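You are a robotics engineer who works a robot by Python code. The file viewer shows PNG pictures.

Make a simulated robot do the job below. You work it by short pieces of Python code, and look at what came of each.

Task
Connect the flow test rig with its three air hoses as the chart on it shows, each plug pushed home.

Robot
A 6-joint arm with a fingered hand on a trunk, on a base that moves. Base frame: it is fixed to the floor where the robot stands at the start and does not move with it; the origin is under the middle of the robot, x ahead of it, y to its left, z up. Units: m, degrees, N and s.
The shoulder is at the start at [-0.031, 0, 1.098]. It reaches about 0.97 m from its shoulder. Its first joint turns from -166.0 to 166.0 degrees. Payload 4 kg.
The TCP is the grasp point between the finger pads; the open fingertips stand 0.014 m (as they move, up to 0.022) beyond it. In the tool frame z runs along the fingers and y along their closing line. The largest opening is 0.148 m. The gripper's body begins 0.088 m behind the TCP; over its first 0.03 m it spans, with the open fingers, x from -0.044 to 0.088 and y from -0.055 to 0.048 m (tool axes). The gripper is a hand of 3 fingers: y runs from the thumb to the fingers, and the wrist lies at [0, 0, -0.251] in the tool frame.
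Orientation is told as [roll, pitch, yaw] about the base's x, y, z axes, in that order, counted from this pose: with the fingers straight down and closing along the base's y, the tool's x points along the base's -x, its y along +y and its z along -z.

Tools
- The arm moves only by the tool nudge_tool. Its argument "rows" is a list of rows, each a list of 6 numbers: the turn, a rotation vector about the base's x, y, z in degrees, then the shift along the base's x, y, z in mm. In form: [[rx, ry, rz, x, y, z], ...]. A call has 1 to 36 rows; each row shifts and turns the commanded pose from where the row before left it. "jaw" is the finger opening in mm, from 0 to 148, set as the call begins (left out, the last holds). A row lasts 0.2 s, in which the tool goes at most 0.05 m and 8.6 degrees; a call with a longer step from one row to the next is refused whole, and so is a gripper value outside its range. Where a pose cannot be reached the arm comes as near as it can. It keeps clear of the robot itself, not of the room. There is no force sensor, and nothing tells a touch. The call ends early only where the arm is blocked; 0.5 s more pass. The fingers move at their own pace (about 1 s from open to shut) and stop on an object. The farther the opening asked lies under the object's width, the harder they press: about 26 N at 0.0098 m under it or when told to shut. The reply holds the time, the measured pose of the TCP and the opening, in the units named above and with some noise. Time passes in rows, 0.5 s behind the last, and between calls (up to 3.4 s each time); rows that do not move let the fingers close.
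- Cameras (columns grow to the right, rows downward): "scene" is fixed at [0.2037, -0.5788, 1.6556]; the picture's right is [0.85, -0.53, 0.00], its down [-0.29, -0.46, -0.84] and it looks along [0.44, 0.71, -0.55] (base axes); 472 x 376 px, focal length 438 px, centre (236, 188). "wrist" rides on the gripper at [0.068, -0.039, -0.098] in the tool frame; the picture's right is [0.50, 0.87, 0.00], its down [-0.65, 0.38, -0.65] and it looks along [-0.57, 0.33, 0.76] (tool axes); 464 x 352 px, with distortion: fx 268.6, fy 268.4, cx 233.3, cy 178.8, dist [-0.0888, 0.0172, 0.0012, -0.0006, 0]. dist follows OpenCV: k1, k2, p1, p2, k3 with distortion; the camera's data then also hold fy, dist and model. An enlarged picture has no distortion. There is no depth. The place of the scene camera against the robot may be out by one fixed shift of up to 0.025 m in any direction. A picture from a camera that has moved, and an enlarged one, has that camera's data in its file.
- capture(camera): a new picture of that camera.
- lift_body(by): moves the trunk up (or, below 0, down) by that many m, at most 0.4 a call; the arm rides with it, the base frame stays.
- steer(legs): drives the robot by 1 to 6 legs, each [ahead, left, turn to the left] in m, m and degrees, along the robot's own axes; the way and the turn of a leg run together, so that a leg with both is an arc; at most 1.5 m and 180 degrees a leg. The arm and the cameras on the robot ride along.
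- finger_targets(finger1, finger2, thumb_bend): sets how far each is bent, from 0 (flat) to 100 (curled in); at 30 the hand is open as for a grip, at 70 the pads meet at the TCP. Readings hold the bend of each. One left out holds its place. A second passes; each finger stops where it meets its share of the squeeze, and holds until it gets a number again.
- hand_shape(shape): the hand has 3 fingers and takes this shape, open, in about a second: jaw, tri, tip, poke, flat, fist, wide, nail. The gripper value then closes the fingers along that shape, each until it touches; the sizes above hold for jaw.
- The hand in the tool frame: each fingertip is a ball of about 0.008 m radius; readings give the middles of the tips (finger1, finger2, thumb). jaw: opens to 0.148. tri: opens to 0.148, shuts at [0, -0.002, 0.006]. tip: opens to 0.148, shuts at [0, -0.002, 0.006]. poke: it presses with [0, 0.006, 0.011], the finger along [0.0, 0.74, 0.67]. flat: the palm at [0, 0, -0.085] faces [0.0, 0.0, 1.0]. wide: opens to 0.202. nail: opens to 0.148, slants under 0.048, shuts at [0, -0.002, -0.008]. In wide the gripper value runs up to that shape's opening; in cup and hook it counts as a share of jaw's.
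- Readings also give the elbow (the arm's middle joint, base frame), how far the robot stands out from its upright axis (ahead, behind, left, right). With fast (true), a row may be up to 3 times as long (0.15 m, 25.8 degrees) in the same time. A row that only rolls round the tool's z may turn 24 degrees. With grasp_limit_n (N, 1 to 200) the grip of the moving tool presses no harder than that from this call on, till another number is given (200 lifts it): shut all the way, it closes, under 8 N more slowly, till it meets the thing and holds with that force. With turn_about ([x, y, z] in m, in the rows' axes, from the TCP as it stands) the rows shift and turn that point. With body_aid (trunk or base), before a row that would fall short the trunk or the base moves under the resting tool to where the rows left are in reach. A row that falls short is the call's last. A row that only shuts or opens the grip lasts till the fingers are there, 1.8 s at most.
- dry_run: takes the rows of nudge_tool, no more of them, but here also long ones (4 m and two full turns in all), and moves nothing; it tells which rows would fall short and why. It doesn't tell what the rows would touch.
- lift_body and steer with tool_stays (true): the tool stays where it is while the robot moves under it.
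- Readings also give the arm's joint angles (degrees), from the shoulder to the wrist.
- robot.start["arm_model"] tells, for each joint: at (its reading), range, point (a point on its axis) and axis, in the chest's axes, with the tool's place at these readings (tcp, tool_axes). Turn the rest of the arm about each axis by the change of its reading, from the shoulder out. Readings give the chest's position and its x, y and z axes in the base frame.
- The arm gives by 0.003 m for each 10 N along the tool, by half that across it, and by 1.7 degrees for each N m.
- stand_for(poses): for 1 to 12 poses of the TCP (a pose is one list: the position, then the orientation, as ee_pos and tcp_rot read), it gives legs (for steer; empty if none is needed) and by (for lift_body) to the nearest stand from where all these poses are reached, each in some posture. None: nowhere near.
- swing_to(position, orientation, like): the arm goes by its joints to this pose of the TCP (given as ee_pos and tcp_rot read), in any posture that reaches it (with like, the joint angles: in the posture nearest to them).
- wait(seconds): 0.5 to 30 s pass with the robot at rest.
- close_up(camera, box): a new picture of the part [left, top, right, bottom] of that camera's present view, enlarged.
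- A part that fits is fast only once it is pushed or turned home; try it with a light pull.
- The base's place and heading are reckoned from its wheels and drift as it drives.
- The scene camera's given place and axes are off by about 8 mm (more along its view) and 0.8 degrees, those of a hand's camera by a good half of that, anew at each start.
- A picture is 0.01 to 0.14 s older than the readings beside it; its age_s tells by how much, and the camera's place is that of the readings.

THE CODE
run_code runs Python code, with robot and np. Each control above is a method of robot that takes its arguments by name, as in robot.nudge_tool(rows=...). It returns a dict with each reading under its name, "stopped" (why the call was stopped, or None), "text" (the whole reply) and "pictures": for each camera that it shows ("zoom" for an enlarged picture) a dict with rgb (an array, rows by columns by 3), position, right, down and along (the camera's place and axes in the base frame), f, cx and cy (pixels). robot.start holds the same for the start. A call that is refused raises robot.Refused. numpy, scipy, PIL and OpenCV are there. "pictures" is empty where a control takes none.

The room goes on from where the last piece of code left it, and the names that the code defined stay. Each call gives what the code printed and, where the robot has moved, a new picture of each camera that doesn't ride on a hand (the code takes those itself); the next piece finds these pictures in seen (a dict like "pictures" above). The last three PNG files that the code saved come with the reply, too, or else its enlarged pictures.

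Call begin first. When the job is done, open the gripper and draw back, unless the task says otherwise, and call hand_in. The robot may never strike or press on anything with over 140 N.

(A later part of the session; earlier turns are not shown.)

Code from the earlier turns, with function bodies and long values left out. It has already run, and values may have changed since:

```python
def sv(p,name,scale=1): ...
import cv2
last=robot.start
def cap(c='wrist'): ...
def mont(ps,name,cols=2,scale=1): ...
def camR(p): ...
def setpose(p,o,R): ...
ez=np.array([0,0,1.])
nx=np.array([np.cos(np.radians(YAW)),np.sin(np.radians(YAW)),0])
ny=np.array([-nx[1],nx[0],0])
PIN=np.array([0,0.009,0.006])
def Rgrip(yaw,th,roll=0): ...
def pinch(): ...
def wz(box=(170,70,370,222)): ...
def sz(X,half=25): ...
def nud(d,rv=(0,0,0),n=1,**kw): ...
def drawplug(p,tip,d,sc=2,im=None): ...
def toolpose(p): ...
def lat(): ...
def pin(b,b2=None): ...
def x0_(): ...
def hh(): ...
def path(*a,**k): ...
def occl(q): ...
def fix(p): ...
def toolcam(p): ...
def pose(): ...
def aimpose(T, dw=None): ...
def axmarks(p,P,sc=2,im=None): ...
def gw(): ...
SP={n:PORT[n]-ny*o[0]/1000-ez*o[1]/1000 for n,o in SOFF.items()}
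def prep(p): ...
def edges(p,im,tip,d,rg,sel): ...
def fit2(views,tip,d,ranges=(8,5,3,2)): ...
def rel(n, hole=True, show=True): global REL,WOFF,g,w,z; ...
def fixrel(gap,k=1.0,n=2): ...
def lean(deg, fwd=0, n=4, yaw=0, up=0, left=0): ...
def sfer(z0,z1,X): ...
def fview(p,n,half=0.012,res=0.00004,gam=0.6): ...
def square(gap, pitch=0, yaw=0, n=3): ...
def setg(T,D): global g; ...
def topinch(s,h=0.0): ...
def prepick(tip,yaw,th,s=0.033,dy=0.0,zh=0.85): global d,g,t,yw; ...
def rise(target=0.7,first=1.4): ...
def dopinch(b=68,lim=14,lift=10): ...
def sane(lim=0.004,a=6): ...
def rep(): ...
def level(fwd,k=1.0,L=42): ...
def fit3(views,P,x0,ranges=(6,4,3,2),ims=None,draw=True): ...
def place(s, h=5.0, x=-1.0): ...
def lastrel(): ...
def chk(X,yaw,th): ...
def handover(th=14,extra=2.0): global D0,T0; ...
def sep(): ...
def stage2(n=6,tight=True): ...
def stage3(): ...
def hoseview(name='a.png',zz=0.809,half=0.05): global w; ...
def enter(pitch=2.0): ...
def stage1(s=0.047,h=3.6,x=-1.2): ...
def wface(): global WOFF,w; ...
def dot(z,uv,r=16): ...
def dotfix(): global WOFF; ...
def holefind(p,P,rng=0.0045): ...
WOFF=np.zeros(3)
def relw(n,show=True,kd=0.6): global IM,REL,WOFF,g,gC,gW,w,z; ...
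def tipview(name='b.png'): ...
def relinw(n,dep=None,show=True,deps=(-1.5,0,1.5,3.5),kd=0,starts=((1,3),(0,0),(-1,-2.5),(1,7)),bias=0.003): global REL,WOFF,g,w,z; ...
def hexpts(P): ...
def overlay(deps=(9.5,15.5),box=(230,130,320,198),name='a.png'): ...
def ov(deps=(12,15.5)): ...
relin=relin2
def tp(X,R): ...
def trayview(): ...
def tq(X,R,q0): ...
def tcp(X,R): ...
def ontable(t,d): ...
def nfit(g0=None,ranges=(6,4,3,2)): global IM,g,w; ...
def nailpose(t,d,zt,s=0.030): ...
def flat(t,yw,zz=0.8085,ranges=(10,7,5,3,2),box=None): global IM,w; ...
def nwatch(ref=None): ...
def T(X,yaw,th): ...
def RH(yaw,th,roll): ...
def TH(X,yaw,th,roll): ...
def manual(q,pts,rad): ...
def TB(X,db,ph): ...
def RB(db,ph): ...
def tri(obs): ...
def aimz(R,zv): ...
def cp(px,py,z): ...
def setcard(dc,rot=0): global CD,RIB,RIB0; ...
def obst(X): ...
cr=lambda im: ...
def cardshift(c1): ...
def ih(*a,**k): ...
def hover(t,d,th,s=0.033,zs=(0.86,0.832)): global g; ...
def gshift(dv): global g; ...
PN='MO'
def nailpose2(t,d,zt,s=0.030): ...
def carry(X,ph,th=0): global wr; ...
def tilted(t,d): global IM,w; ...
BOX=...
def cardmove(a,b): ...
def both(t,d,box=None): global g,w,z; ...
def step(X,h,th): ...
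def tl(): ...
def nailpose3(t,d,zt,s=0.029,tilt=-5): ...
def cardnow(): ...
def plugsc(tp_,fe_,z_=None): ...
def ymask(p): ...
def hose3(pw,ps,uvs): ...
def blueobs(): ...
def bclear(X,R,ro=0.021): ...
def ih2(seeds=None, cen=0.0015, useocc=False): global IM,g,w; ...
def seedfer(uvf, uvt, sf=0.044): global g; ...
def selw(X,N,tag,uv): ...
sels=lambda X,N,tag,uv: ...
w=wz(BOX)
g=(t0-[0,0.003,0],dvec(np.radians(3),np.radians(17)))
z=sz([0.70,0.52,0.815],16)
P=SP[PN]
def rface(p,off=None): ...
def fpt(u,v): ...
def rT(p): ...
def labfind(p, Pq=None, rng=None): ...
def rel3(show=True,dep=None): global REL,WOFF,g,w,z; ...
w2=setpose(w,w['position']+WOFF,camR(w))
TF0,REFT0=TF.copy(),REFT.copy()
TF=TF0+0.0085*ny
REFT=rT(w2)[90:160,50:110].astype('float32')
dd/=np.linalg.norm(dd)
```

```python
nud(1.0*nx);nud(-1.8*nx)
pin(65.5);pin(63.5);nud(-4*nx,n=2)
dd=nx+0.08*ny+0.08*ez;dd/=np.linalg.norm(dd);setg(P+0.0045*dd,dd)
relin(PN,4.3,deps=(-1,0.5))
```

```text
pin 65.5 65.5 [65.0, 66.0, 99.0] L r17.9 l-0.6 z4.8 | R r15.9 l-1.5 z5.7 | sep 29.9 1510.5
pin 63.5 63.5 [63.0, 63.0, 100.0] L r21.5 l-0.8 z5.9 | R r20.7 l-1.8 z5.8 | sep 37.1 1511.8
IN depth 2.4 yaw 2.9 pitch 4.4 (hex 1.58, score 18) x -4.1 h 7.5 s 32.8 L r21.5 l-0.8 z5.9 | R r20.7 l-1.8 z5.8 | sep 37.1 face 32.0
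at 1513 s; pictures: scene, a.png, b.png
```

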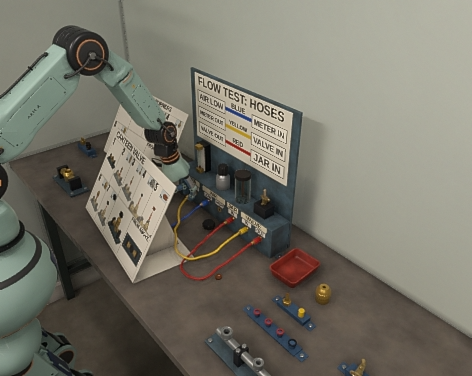

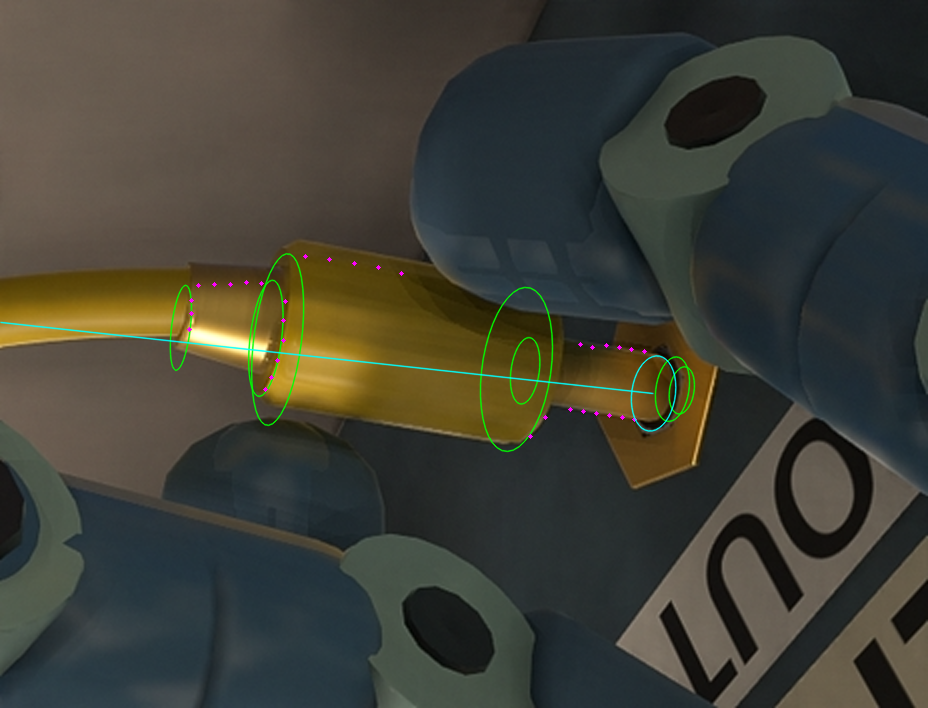

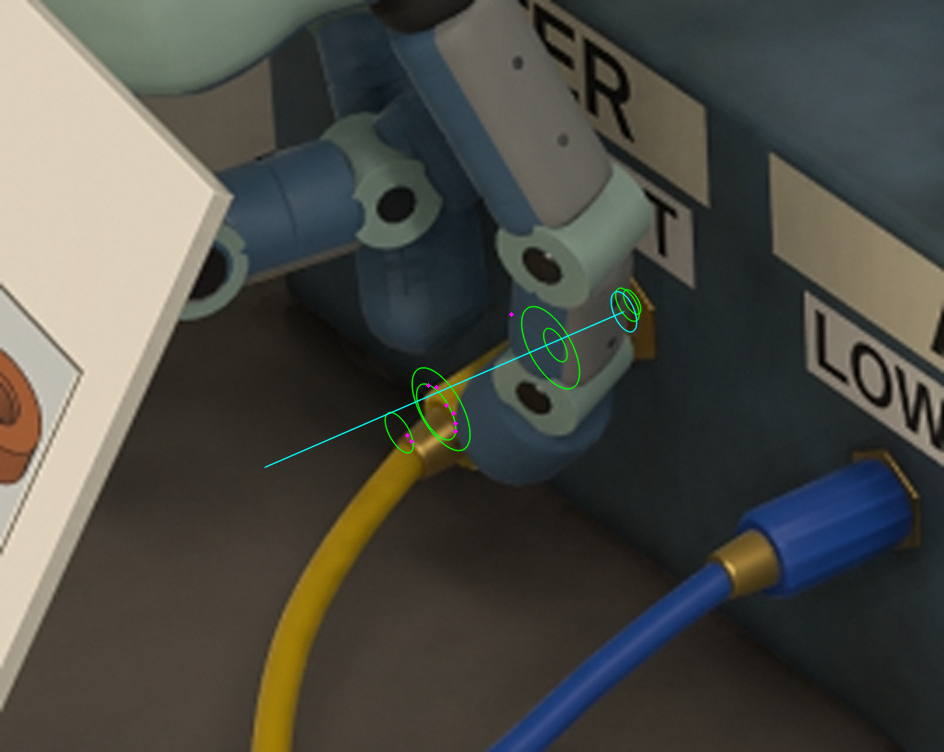

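```python
def relin2(dep,seeds=((5,10),(3,6),(6,13),(1,3)),deps=(0,),show=True):
    global w,z,g,WOFF,REL
    P=SP[PN];w=wz(BOX);z=sz(P-0.03*nx,18)
    dy,dz,sc=holefind(w,P-WOFF,rng=0.0035);Pw=P-WOFF+dy*ny+dz*ez;r=Pw-w['position'];r/=np.linalg.norm(r)
    if sc>0.6: o=P-Pw;WOFF=o-r*(o@r)
    w2=setpose(w,w['position']+WOFF,camR(w));p,R=toolpose(w2);occ=occl(toolcam(w))
    def selw(X,N,tag,uv):
        ii=np.clip(np.round(uv).astype(int),0,[463,351]);return ((occ[ii[:,1],ii[:,0]]==0)|np.isin(tag,['fer','fer0','fer1']))&((X-P)@nx<-0.001)
    sels=lambda X,N,tag,uv:np.isin(tag,['fer0','fer1'])|(np.isin(tag,['sleeve','fer'])&(N[:,2]>0))
    vs=[(w2,selw),(z,sels)];ims=[prep(w2),prep(z)]
    t,d,E,s2,x=max((fit3(vs,P,[dep+a,b,c,0.2,0.2],ims=ims) for a in deps for b,c in seeds),key=lambda r:r[3])
    g=(R.T@(t-p),R.T@d);REL=dict(gap=-x[0]/1000,left=x[3]/1000,up=x[4]/1000,yaw=x[1],pitch=x[2],t=t,d=d)
    c=g[0]-g[1]*((g[0]-PIN)@g[1])
    print('IN depth %.1f yaw %.1f pitch %.1f (hex %.2f, score %.0f) x %.1f'%(x[0],x[1],x[2],sc,s2,(c[0]-x0_())*1e3),hh(),lat(),'face %.1f'%((P-p-R@PIN)@nx*1e3),last['time'])
    if show:
        for (p_,_),(tg,n2,wg),nm in zip(vs,E,['a.png','b.png']):
            im=drawplug(p_,t,d)
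            for q_,o in zip(tg,wg):
                if o>0:cv2.circle(im,tuple(np.round(q_*2).astype(int).tolist()),2,(255,0,255),-1)
            sv({'rgb':axmarks(p_,P,im=im)},nm)
relin2(4.0,deps=(-1,0.5))
```

```text
IN depth 4.2 yaw 3.8 pitch 9.7 (hex 1.56, score 40) x -5.1 h 11.0 s 33.6 L r21.5 l-0.8 z5.9 | R r20.7 l-1.8 z5.8 | sep 37.1 face 32.0 1512.6
at 1513 s; pictures: a.png, b.png
```

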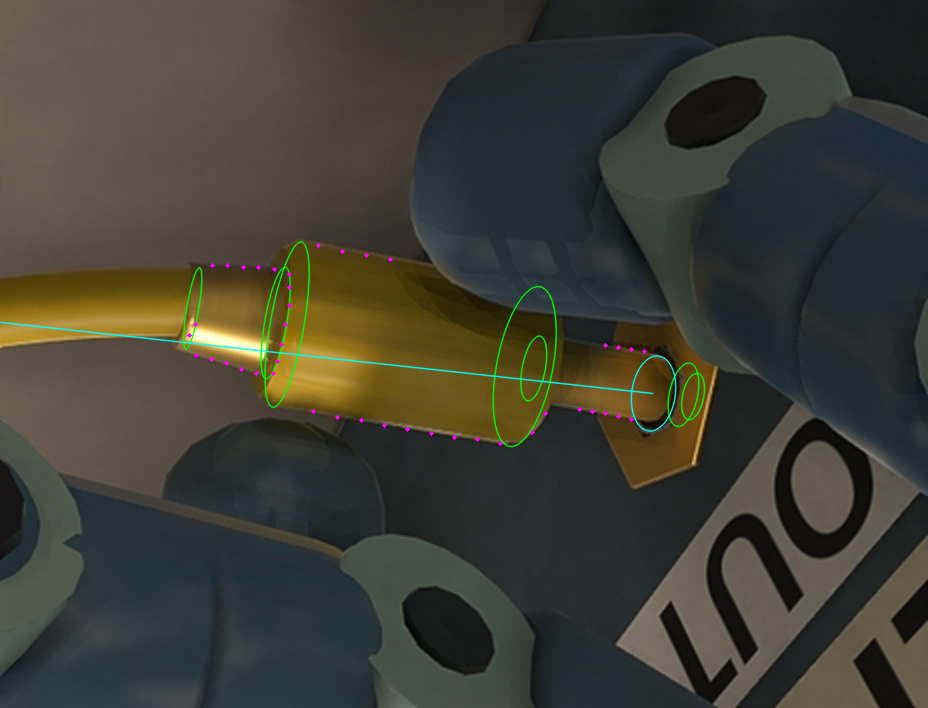

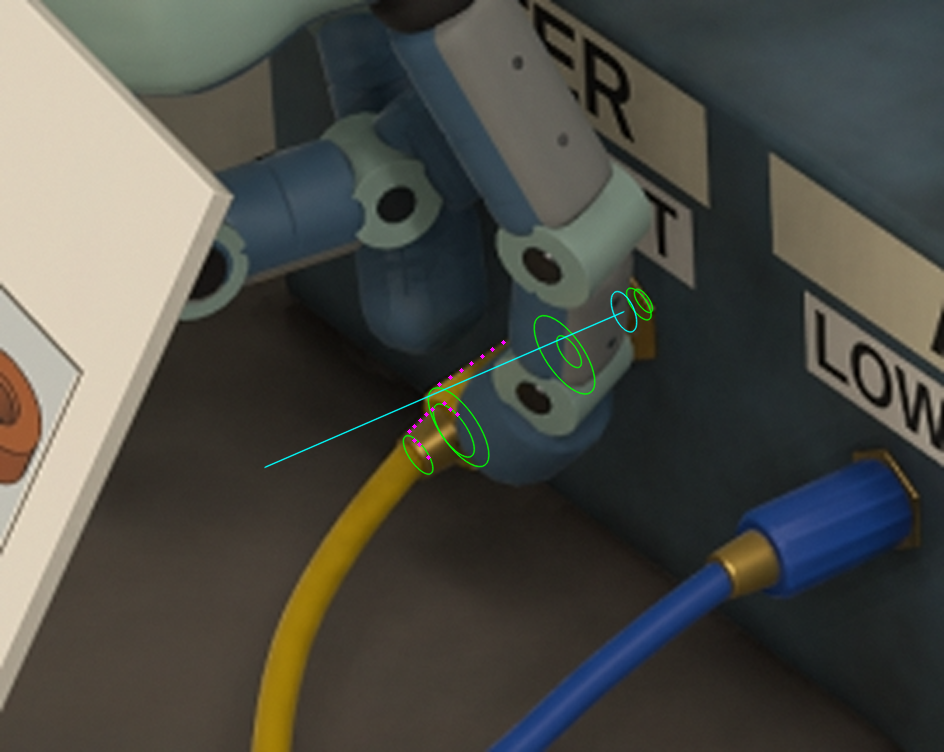

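```python
T0=REL['t'].copy();D0=REL['d'].copy()
Xf=T0-WOFF-0.046*D0
print(Xf,(np.array(bclear(Xf+[0,0,0.005],Rgrip(9.5,13)))*1e3).round(0))
pin(62.5)
path([(Xf+[0,0,0.010],Rgrip(9.5,13)),(Xf+[0,0,0.005],Rgrip(9.5,13))],step=0.004,astep=3)
relin2(4.2,seeds=((4,10),(3,7)))
```

```text
[0.7173 0.5401 0.8396] [18. 20. 21.]
pin 62.5 62.5 [62.0, 62.0, 100.0] L r21.9 l0.3 z5.2 | R r21.5 l0.7 z6.3 | sep 37.4 1513.6
rows 7 q end [  1.  44. 103.   0.  15.  -0.]  {'card': (31, 'wrist'), 'rib': (40, 'cam'), 'rigbox': (17, 'finger'), 'shelf': (35, 'finger'), 'table': (37, 'tip')}
pinch [0.7173 0.5391 0.8452] yaw 9.5 j [0.7, 43.8, 0.0, 103.2, 1.5, 14.8, -1.3] t 1515.2
IN depth 4.2 yaw 4.2 pitch 9.8 (hex 2.29, score 45) x 1.1 h 5.2 s 43.4 L r21.9 l0.3 z5.2 | R r21.5 l0.7 z6.3 | sep 37.4 face 41.3 1515.2
at 1515 s; pictures: scene, a.png, b.png
```

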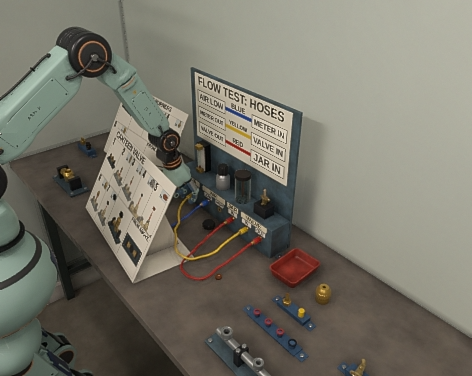

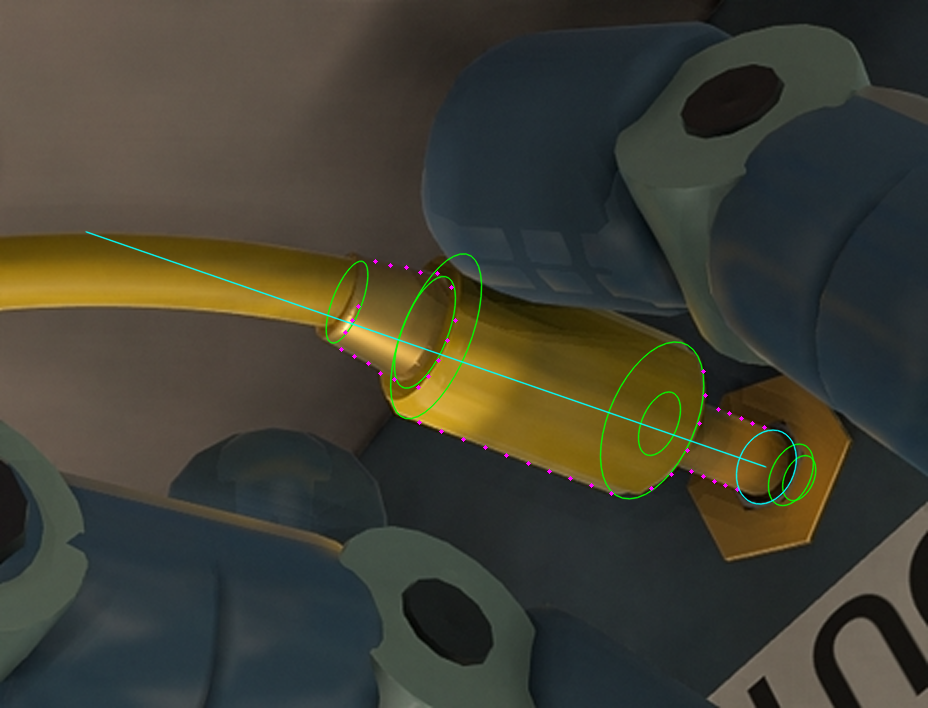

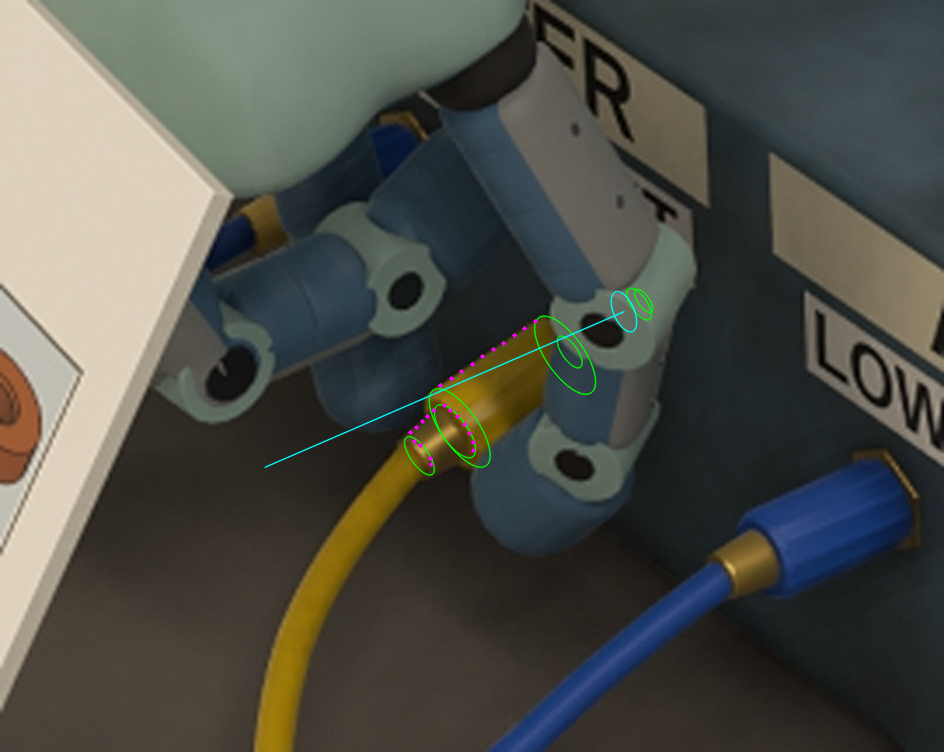

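```python
place(0.0465,3.6,x=-1.2);pin(66);nud([0,0,0],grasp_limit_n=40);pin(68.3)
relin2(4.2,seeds=((4,10),(3,7),(1,9)),show=False);lastrel()
fo=((REL['t']-0.045*REL['d'])-SP[PN])@np.c_[ny,ez]*1e3
nud(1.8*nx+np.clip(-0.5*(fo[1]+0.7),-1,3.5)*ez+np.clip(-0.5*fo[0],-1,1.5)*ny,n=3)
relin2(-REL['gap']*1e3,seeds=((REL['yaw']/2,REL['pitch']/2),(REL['yaw'],REL['pitch']-2)),deps=(0,1.5));lastrel()
```

```text
move [-1.4  2.5 -1.4]
pin 66 66 [66.0, 66.0, 100.0] L r16.1 l-0.1 z6.3 | R r15.2 l-0.2 z5.6 | sep 27.2 1516.7
pin 68.3 68.3 [67.0, 68.0, 100.0] L r12.9 l0.9 z7.1 | R r11.5 l0.3 z6.2 | sep 21.4 1518.3
IN depth 3.4 yaw 4.2 pitch 10.9 (hex 1.17, score 30) x -1.4 h 3.8 s 48.4 L r12.9 l0.9 z7.1 | R r11.5 l0.3 z6.2 | sep 21.4 face 42.0 1518.3
      off left 0.2 up 0.3 ferrule off [-2.9 -7.9]
IN depth 3.1 yaw 2.9 pitch 6.3 (hex 1.06, score 28) x -2.1 h 5.1 s 49.0 L r11.4 l0.8 z4.7 | R r11.5 l-1.3 z4.9 | sep 20.9 face 41.9 1519.2
      off left 0.4 up 0.2 ferrule off [-1.8 -4.5]
at 1519 s; pictures: scene, a.png, b.png
```

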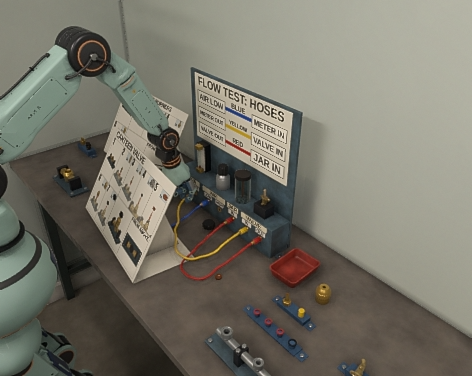

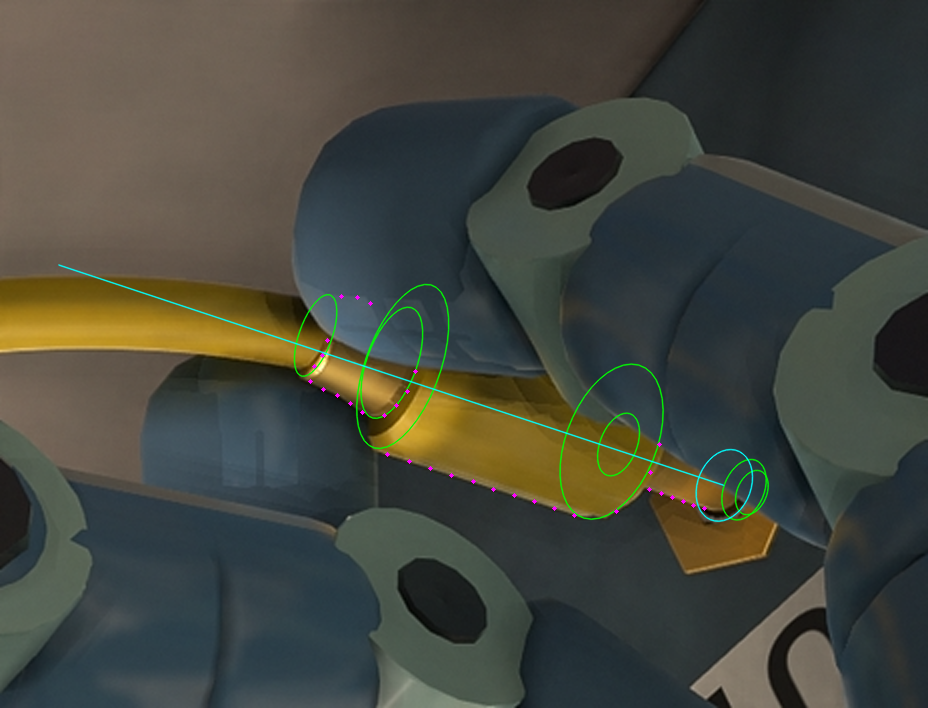

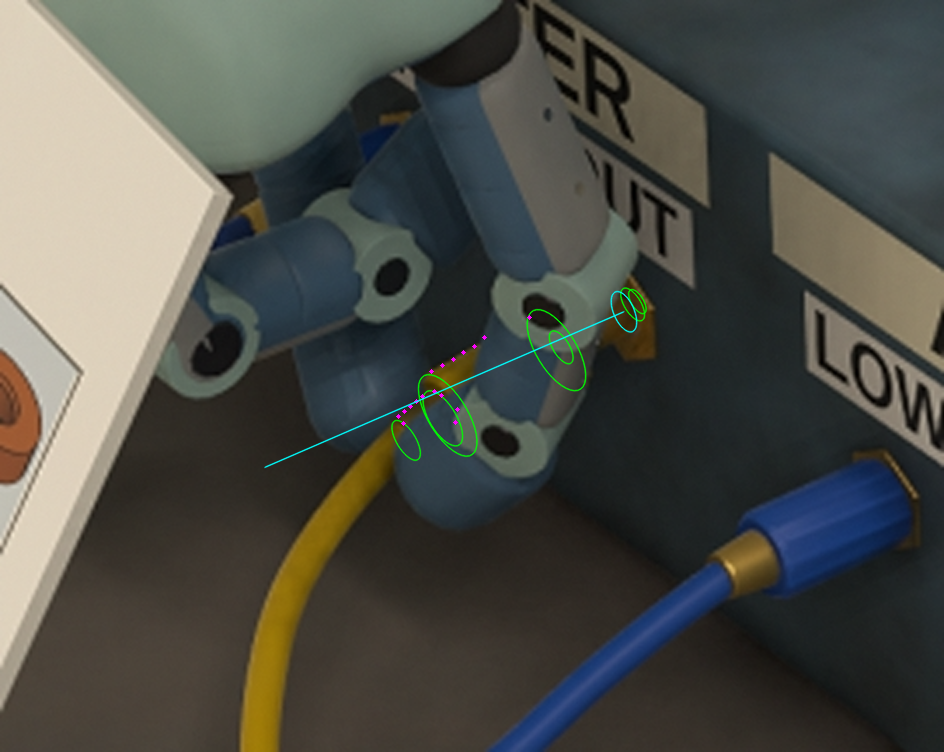

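```python
for k in range(4):
    fo=((REL['t']-0.045*REL['d'])-SP[PN])@np.c_[ny,ez]*1e3
    nud(2.5*nx+np.clip(-0.7*(fo[1]+0.7),-1,2)*ez+np.clip(-0.6*fo[0],-1,1)*ny,n=2)
    relin2(-REL['gap']*1e3,seeds=((1,3),(0,0),(2,5),(-1,-2.5)),deps=(0,2,4.5));lastrel()
    if -REL['gap']>0.009 or sep()>24.5 or abs(REL['pitch'])>7:break
```

```text
IN depth 4.6 yaw 2.0 pitch 2.8 (hex 1.08, score 30) x -1.1 h 3.6 s 47.9 L r9.6 l1.2 z4.8 | R r10.9 l-2.0 z4.3 | sep 19.4 face 38.0 1519.9
      off left 0.2 up 0.2 ferrule off [-1.2 -1.9]
IN depth 4.5 yaw 1.3 pitch 1.9 (hex 1.08, score 32) x -1.8 h 4.0 s 48.5 L r9.7 l2.0 z5.0 | R r11.2 l-3.4 z4.6 | sep 20.8 face 37.9 1520.8
      off left 0.6 up 0.3 ferrule off [-0.3 -1.1]
IN depth 5.4 yaw 1.3 pitch 1.9 (hex 1.10, score 29) x -1.6 h 3.2 s 47.9 L r8.6 l2.9 z4.3 | R r10.2 l-3.7 z5.1 | sep 19.6 face 35.3 1521.6
      off left 0.4 up 0.3 ferrule off [-0.6 -1. ]
IN depth 8.9 yaw 0.5 pitch 2.3 (hex 0.98, score 25) x -1.5 h 3.4 s 48.3 L r8.6 l2.9 z4.3 | R r10.2 l-3.7 z5.1 | sep 19.6 face 32.3 1522.2
      off left 0.2 up 0.7 ferrule off [-0.1 -1. ]
at 1522 s; pictures: scene, a.png, b.png
```

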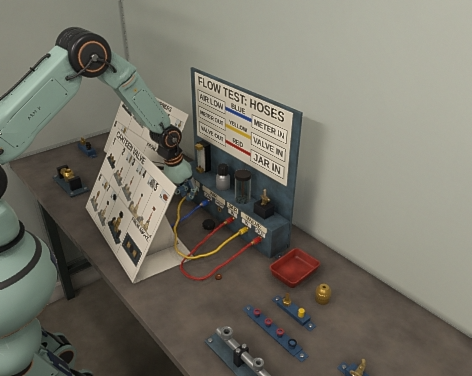

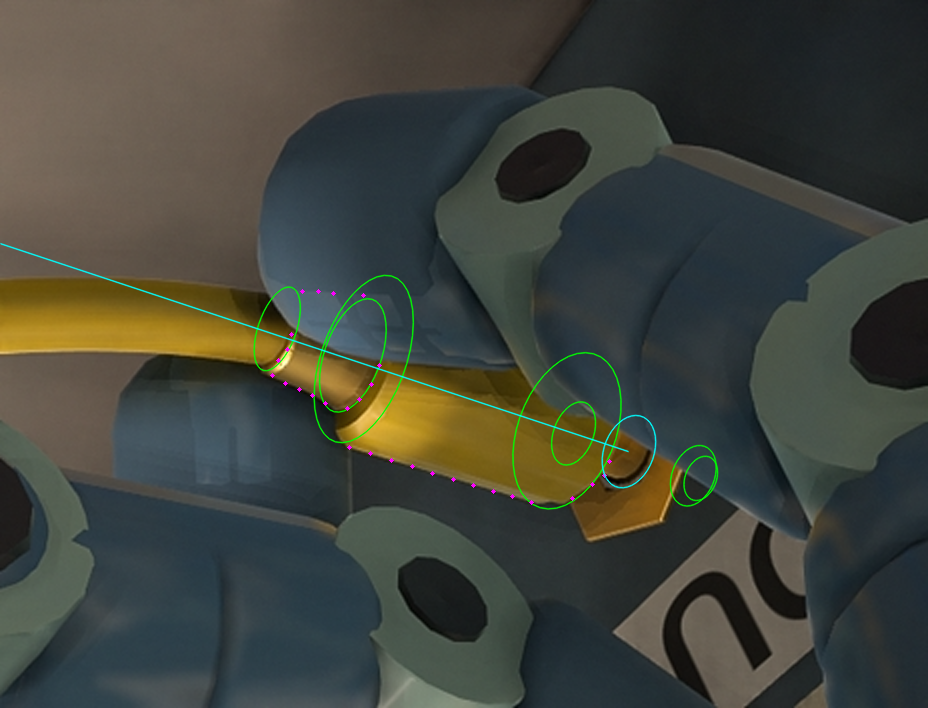

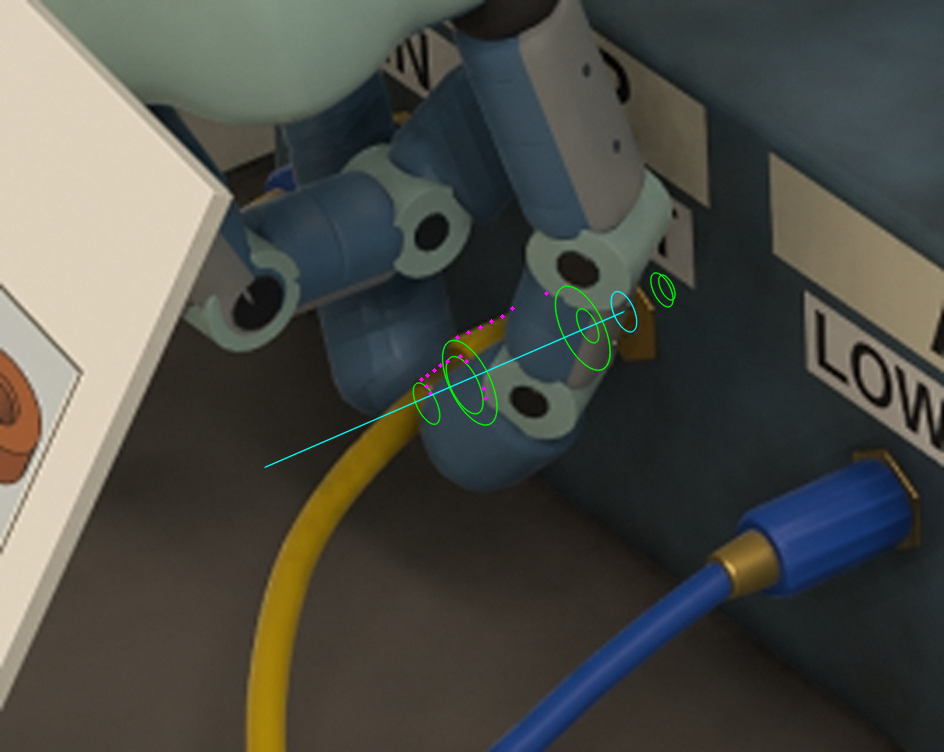

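```python
pin(70)
for k in range(3):
    nud(1.7*nx,n=1)
    relin2(-REL['gap']*1e3,seeds=((1,2),(0,0)),deps=(0,1.5,3));lastrel();wface()
    if sep()>23 or -REL['gap']>0.015:break
im=ov((11.5,15.5));sv({'rgb':im},'c.png')
```

```text
pin 70 70 [68.0, 68.0, 100.0] L r10.2 l0.3 z8.0 | R r9.4 l-1.1 z7.7 | sep 17.7 1523.2
IN depth 9.8 yaw 0.6 pitch 5.7 (hex 0.93, score 20) x -2.2 h 4.7 s 47.3 L r10.2 l0.3 z8.0 | R r9.3 l-2.1 z8.2 | sep 18.2 face 33.2 1523.6
      off left 0.4 up 0.2 ferrule off [-0.  -3.8]
face 33.2 left 2.1 up 3.9 hex 0.93 L r10.2 l0.3 z8.0 | R r9.3 l-2.1 z8.2 | sep 18.2
IN depth 12.2 yaw 2.3 pitch 7.4 (hex 0.94, score 22) x -1.9 h 4.0 s 50.3 L r9.0 l2.2 z8.6 | R r9.3 l-2.1 z8.2 | sep 18.0 face 32.7 1524.0
      off left 1.8 up 2.1 ferrule off [ 0.2 -2.9]
face 32.8 left 2.3 up 4.1 hex 0.95 L r9.0 l2.2 z8.6 | R r9.3 l-2.1 z8.2 | sep 18.0
IN depth 12.8 yaw -0.3 pitch 4.2 (hex 1.00, score 17) x -1.6 h 3.5 s 50.0 L r9.4 l1.6 z7.3 | R r9.0 l-2.6 z7.9 | sep 18.0 face 31.5 1524.6
      off left 0.3 up 0.1 ferrule off [ 0.5 -2.7]
face 31.5 left 2.2 up 3.3 hex 0.99 L r9.4 l1.6 z7.3 | R r9.0 l-2.6 z7.9 | sep 18.0
at 1525 s; pictures: scene, b.png, t.png, c.png
```

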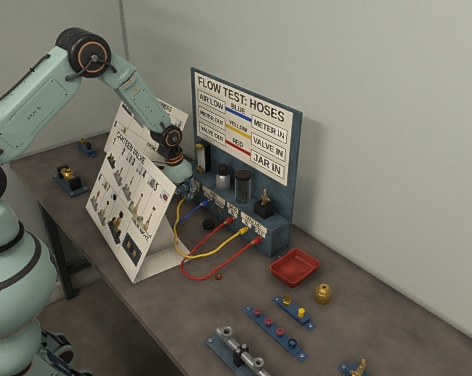

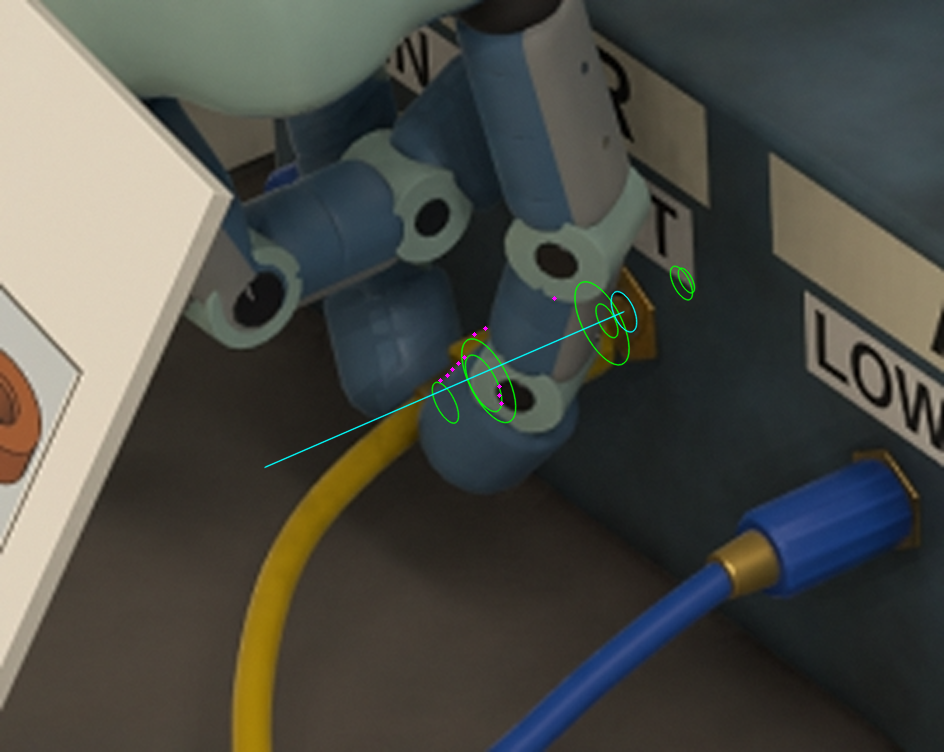

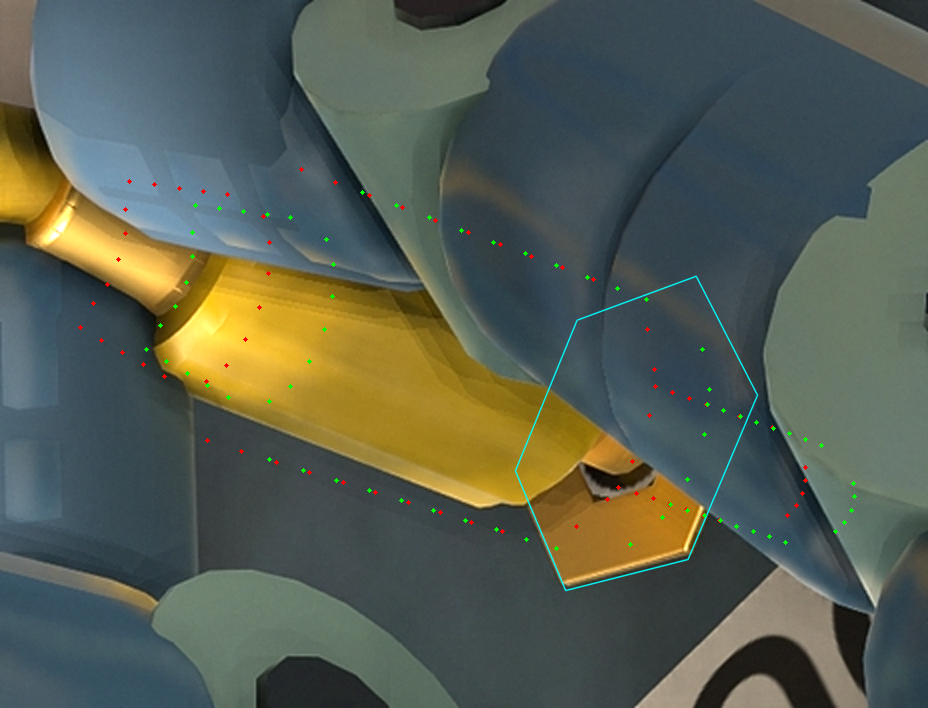

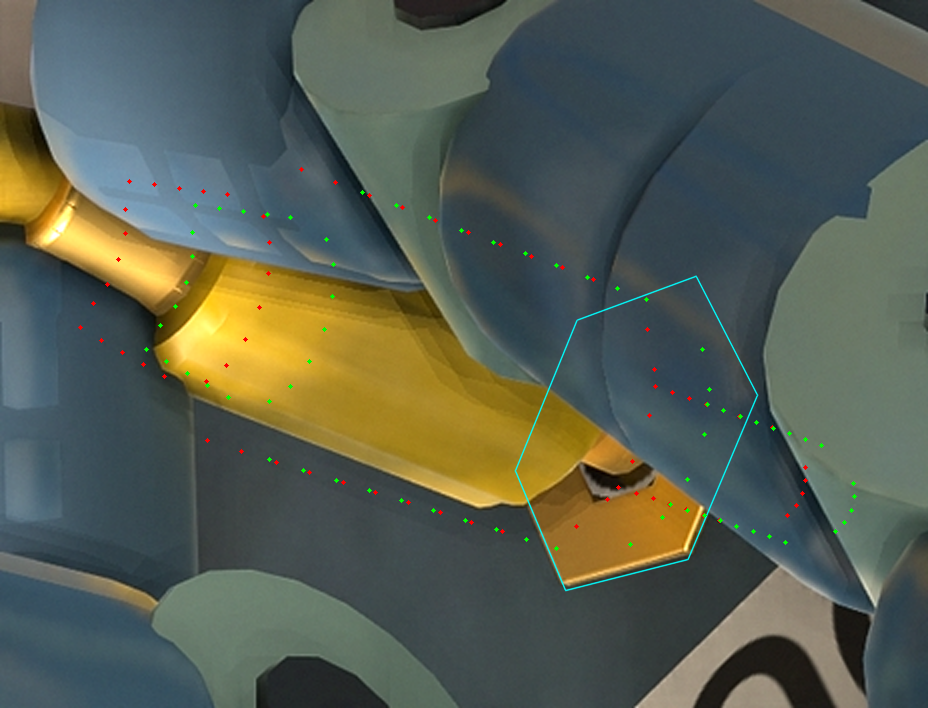

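```python
nud(2.0*ez,n=1);wface();i1=ov((8,11.5,15.5))
nud(1.5*nx,n=1);wface();i2=ov((8,11.5,15.5))
mont([i1,i2],'a.png',scale=0.8)
import os
for f_ in ('t.png',):
    os.remove(f_)
```

```text
face 31.5 left 2.5 up 4.6 hex 0.97 L r9.2 l2.5 z7.9 | R r9.0 l-2.6 z7.9 | sep 18.3
face 30.7 left 2.4 up 4.6 hex 0.97 L r9.1 l2.7 z7.3 | R r8.7 l-4.0 z6.7 | sep 18.8
at 1525 s; pictures: scene, a.png
```

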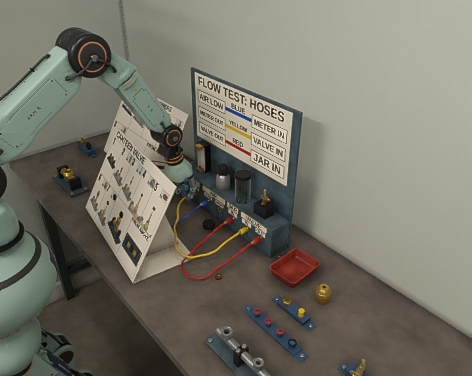

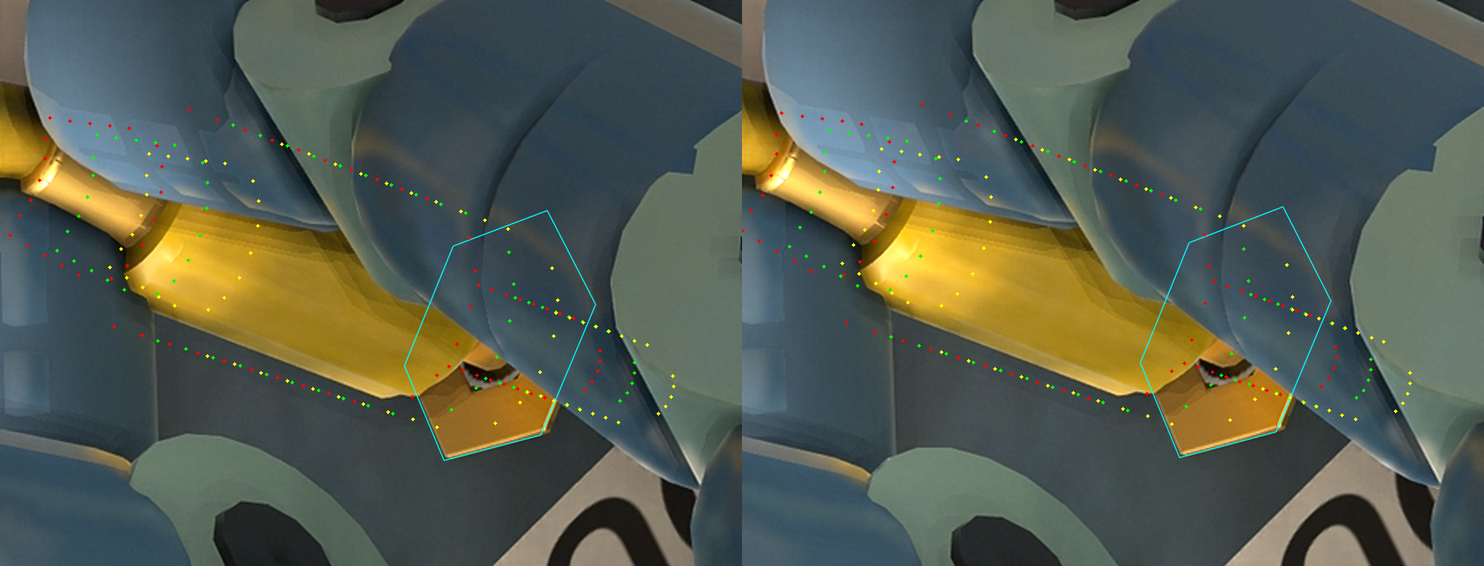

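```python
nud(-3*nx,n=2);wface()
relin2(8.3,seeds=((0,4),(-2,2),(1,6),(-3,0)),deps=(0,));lastrel()
z2=sz(SP[PN]-0.025*nx,9);sv({'rgb':np.clip(axmarks(z2,SP[PN],im=drawplug(z2,SP[PN]+0.0083*nx,nx))*1.6,0,255)},'b.png')
```

```text
face 31.8 left 2.7 up 5.4 hex 0.98 L r9.1 l2.7 z7.3 | R r9.6 l-2.5 z7.1 | sep 18.8
IN depth 9.2 yaw -0.6 pitch 3.5 (hex 0.96, score 21) x -1.7 h 5.0 s 47.0 L r9.1 l2.7 z7.3 | R r9.6 l-2.5 z7.1 | sep 18.8 face 31.8 1525.9
      off left 0.4 up 0.3 ferrule off [ 0.8 -2.2]
at 1526 s; pictures: scene, a.png, b.png
```

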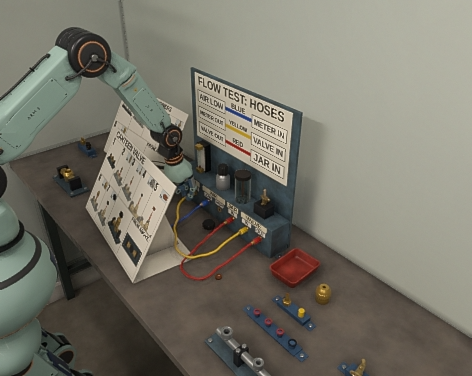

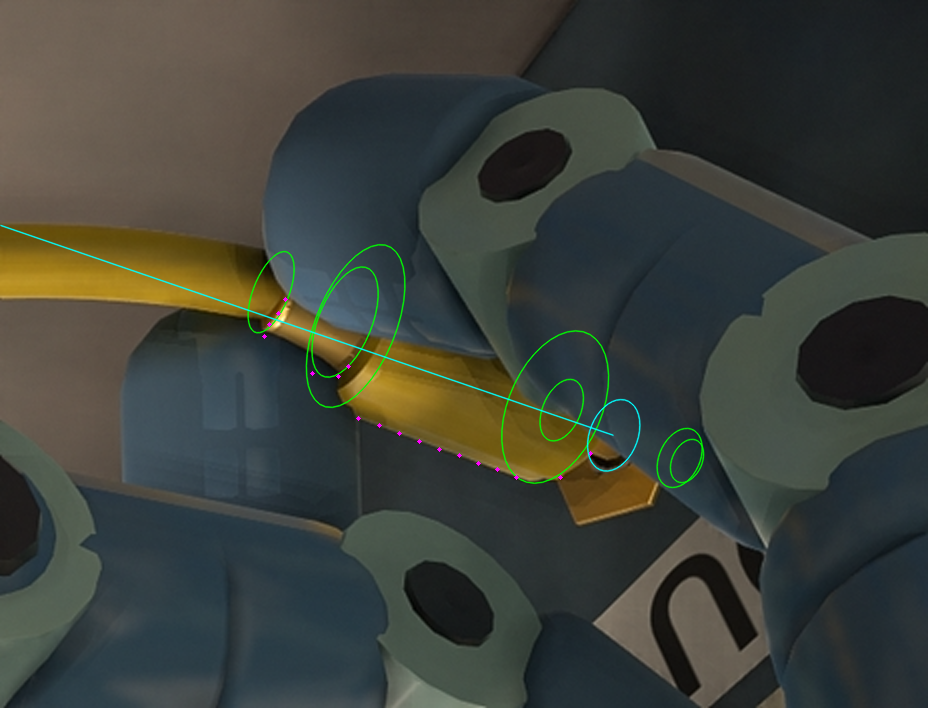

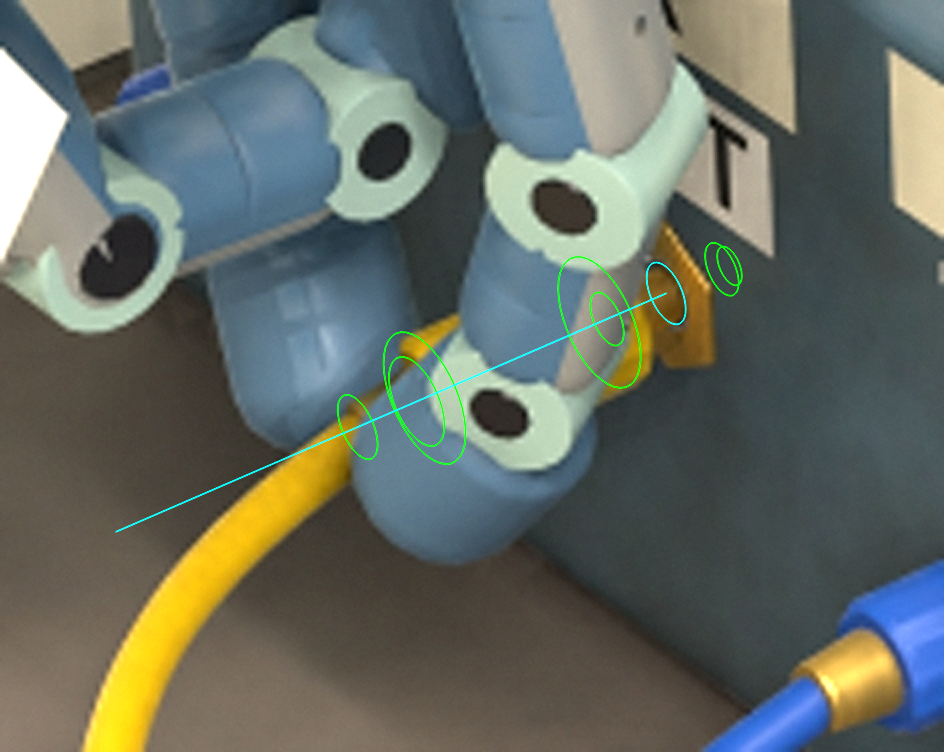

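```python
nud(-1.5*nx);pin(66);pin(64)
relin2(9.0,seeds=((0,3),(2,4),(1,1)),deps=(0,1.5));lastrel()
```

```text
pin 66 66 [66.0, 66.0, 100.0] L r15.5 l1.5 z7.2 | R r15.3 l-0.5 z6.3 | sep 27.7 1527.8
pin 64 64 [64.0, 64.0, 100.0] L r19.0 l-0.6 z6.2 | R r18.7 l-0.4 z6.9 | sep 32.6 1529.0
IN depth 9.3 yaw 0.6 pitch 1.1 (hex 1.87, score 40) x -2.9 h 4.4 s 37.4 L r19.0 l-0.6 z6.2 | R r18.7 l-0.4 z6.9 | sep 32.6 face 28.8 1529.0
      off left 0.1 up 0.4 ferrule off [-0.4 -0.4]
at 1529 s; pictures: scene, a.png, b.png
```

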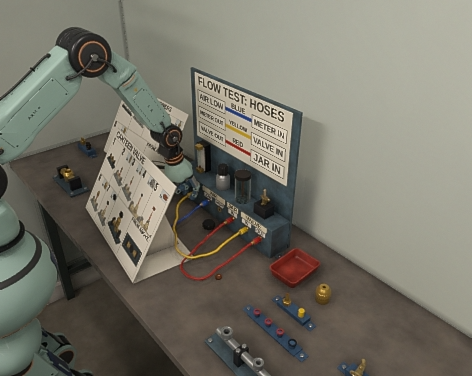

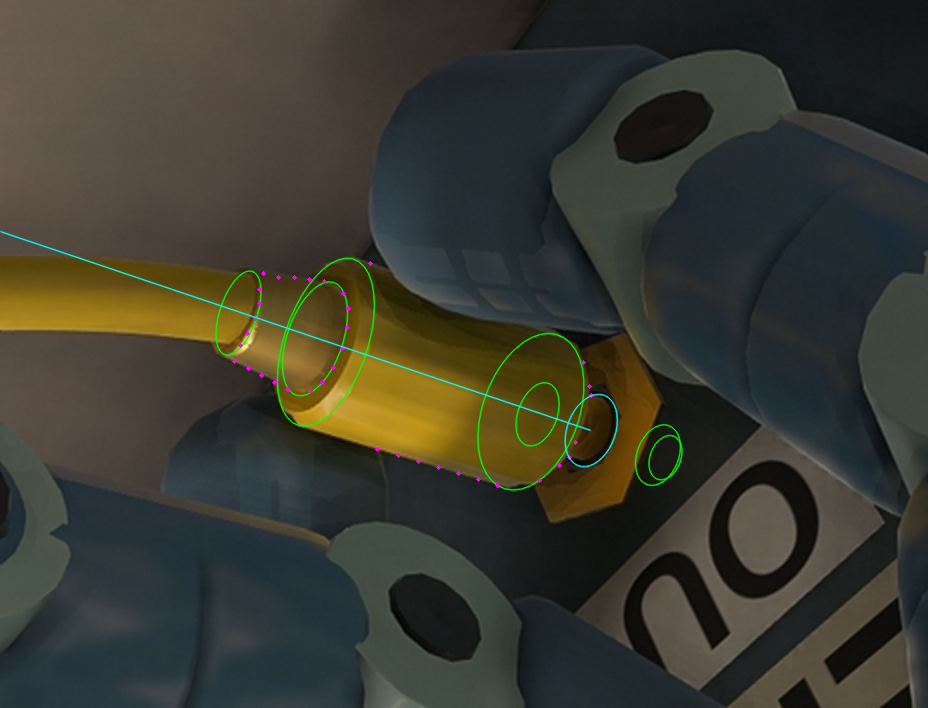

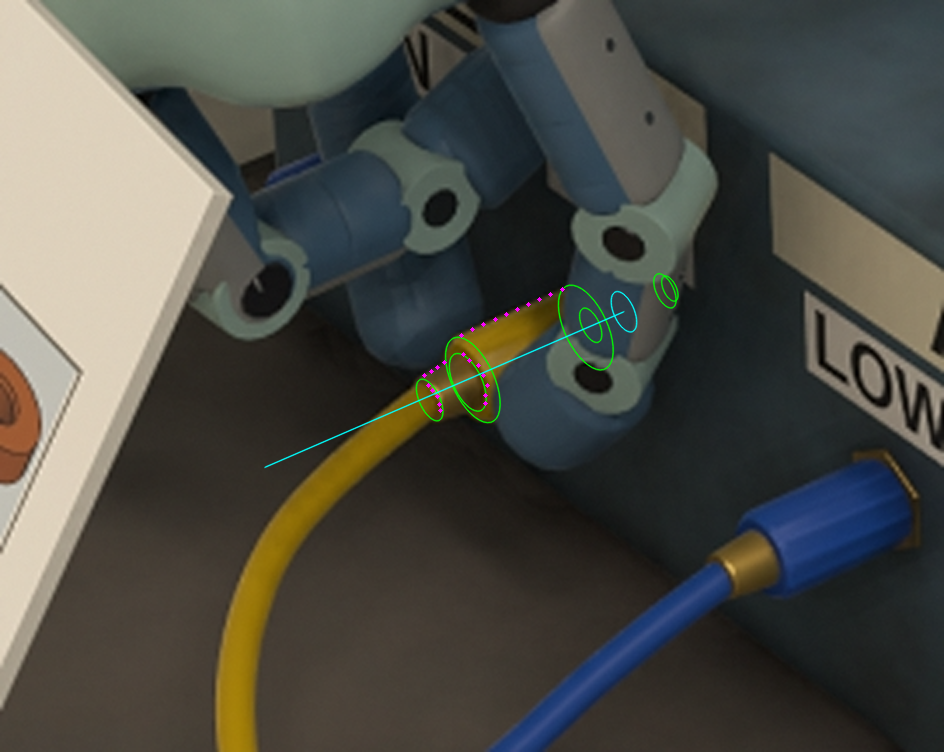

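```python
place(0.0465,3.8,x=-1.2);relin2(9.3,seeds=((0.5,1),),show=False)
e=abs(REL['left'])
c=g[0]-g[1]*((g[0]-PIN)@g[1]);print((c-PIN)*1e3,(g[0]-PIN)@g[1])
if abs((c[0]-x0_())*1e3+1.2)>0.9 or abs((c-PIN)[2]*1e3-3.8)>0.9 or abs((g[0]-PIN)@g[1]-0.0465)>0.0012: place(0.0465,3.8,x=-1.2)
pin(66);pin(68.3);wface();ims=[ov((9.3,12.5,15.5))]
for k in range(3):
    nud(2.2*nx,n=1);wface();ims.append(ov((9.3,12.5,15.5)))
    if sep()>23:break
mont(ims,'a.png',scale=0.75);os.remove('t.png')
```

```text
move [-8.1 -3.1 -1.4]
IN depth 9.1 yaw 1.1 pitch 1.6 (hex 1.77, score 41) x -1.3 h 3.6 s 46.2 L r19.0 l-0.6 z6.2 | R r18.7 l-0.4 z6.9 | sep 32.6 face 37.8 1529.8
[-1.4218 -0.7924  3.9873] 0.04678288909269284
pin 66 66 [66.0, 66.0, 100.0] L r17.4 l-0.1 z5.8 | R r14.8 l-0.4 z6.2 | sep 28.1 1530.6
pin 68.3 68.3 [67.0, 68.0, 100.0] L r13.1 l0.1 z7.4 | R r11.4 l-0.0 z5.0 | sep 21.4 1531.9
face 37.5 left 1.2 up 3.5 hex 0.96 L r13.1 l0.1 z7.4 | R r11.4 l-0.0 z5.0 | sep 21.4
face 35.4 left 0.9 up 3.1 hex 0.97 L r11.7 l0.9 z6.4 | R r10.6 l-0.2 z5.9 | sep 19.9
face 35.0 left 1.2 up 3.6 hex 0.92 L r10.6 l0.2 z4.5 | R r13.4 l-1.4 z5.5 | sep 21.6
face 32.5 left 0.6 up 3.1 hex 0.90 L r8.4 l0.8 z4.3 | R r13.6 l-0.6 z4.9 | sep 20.0
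at 1534 s; pictures: scene, a.png
```

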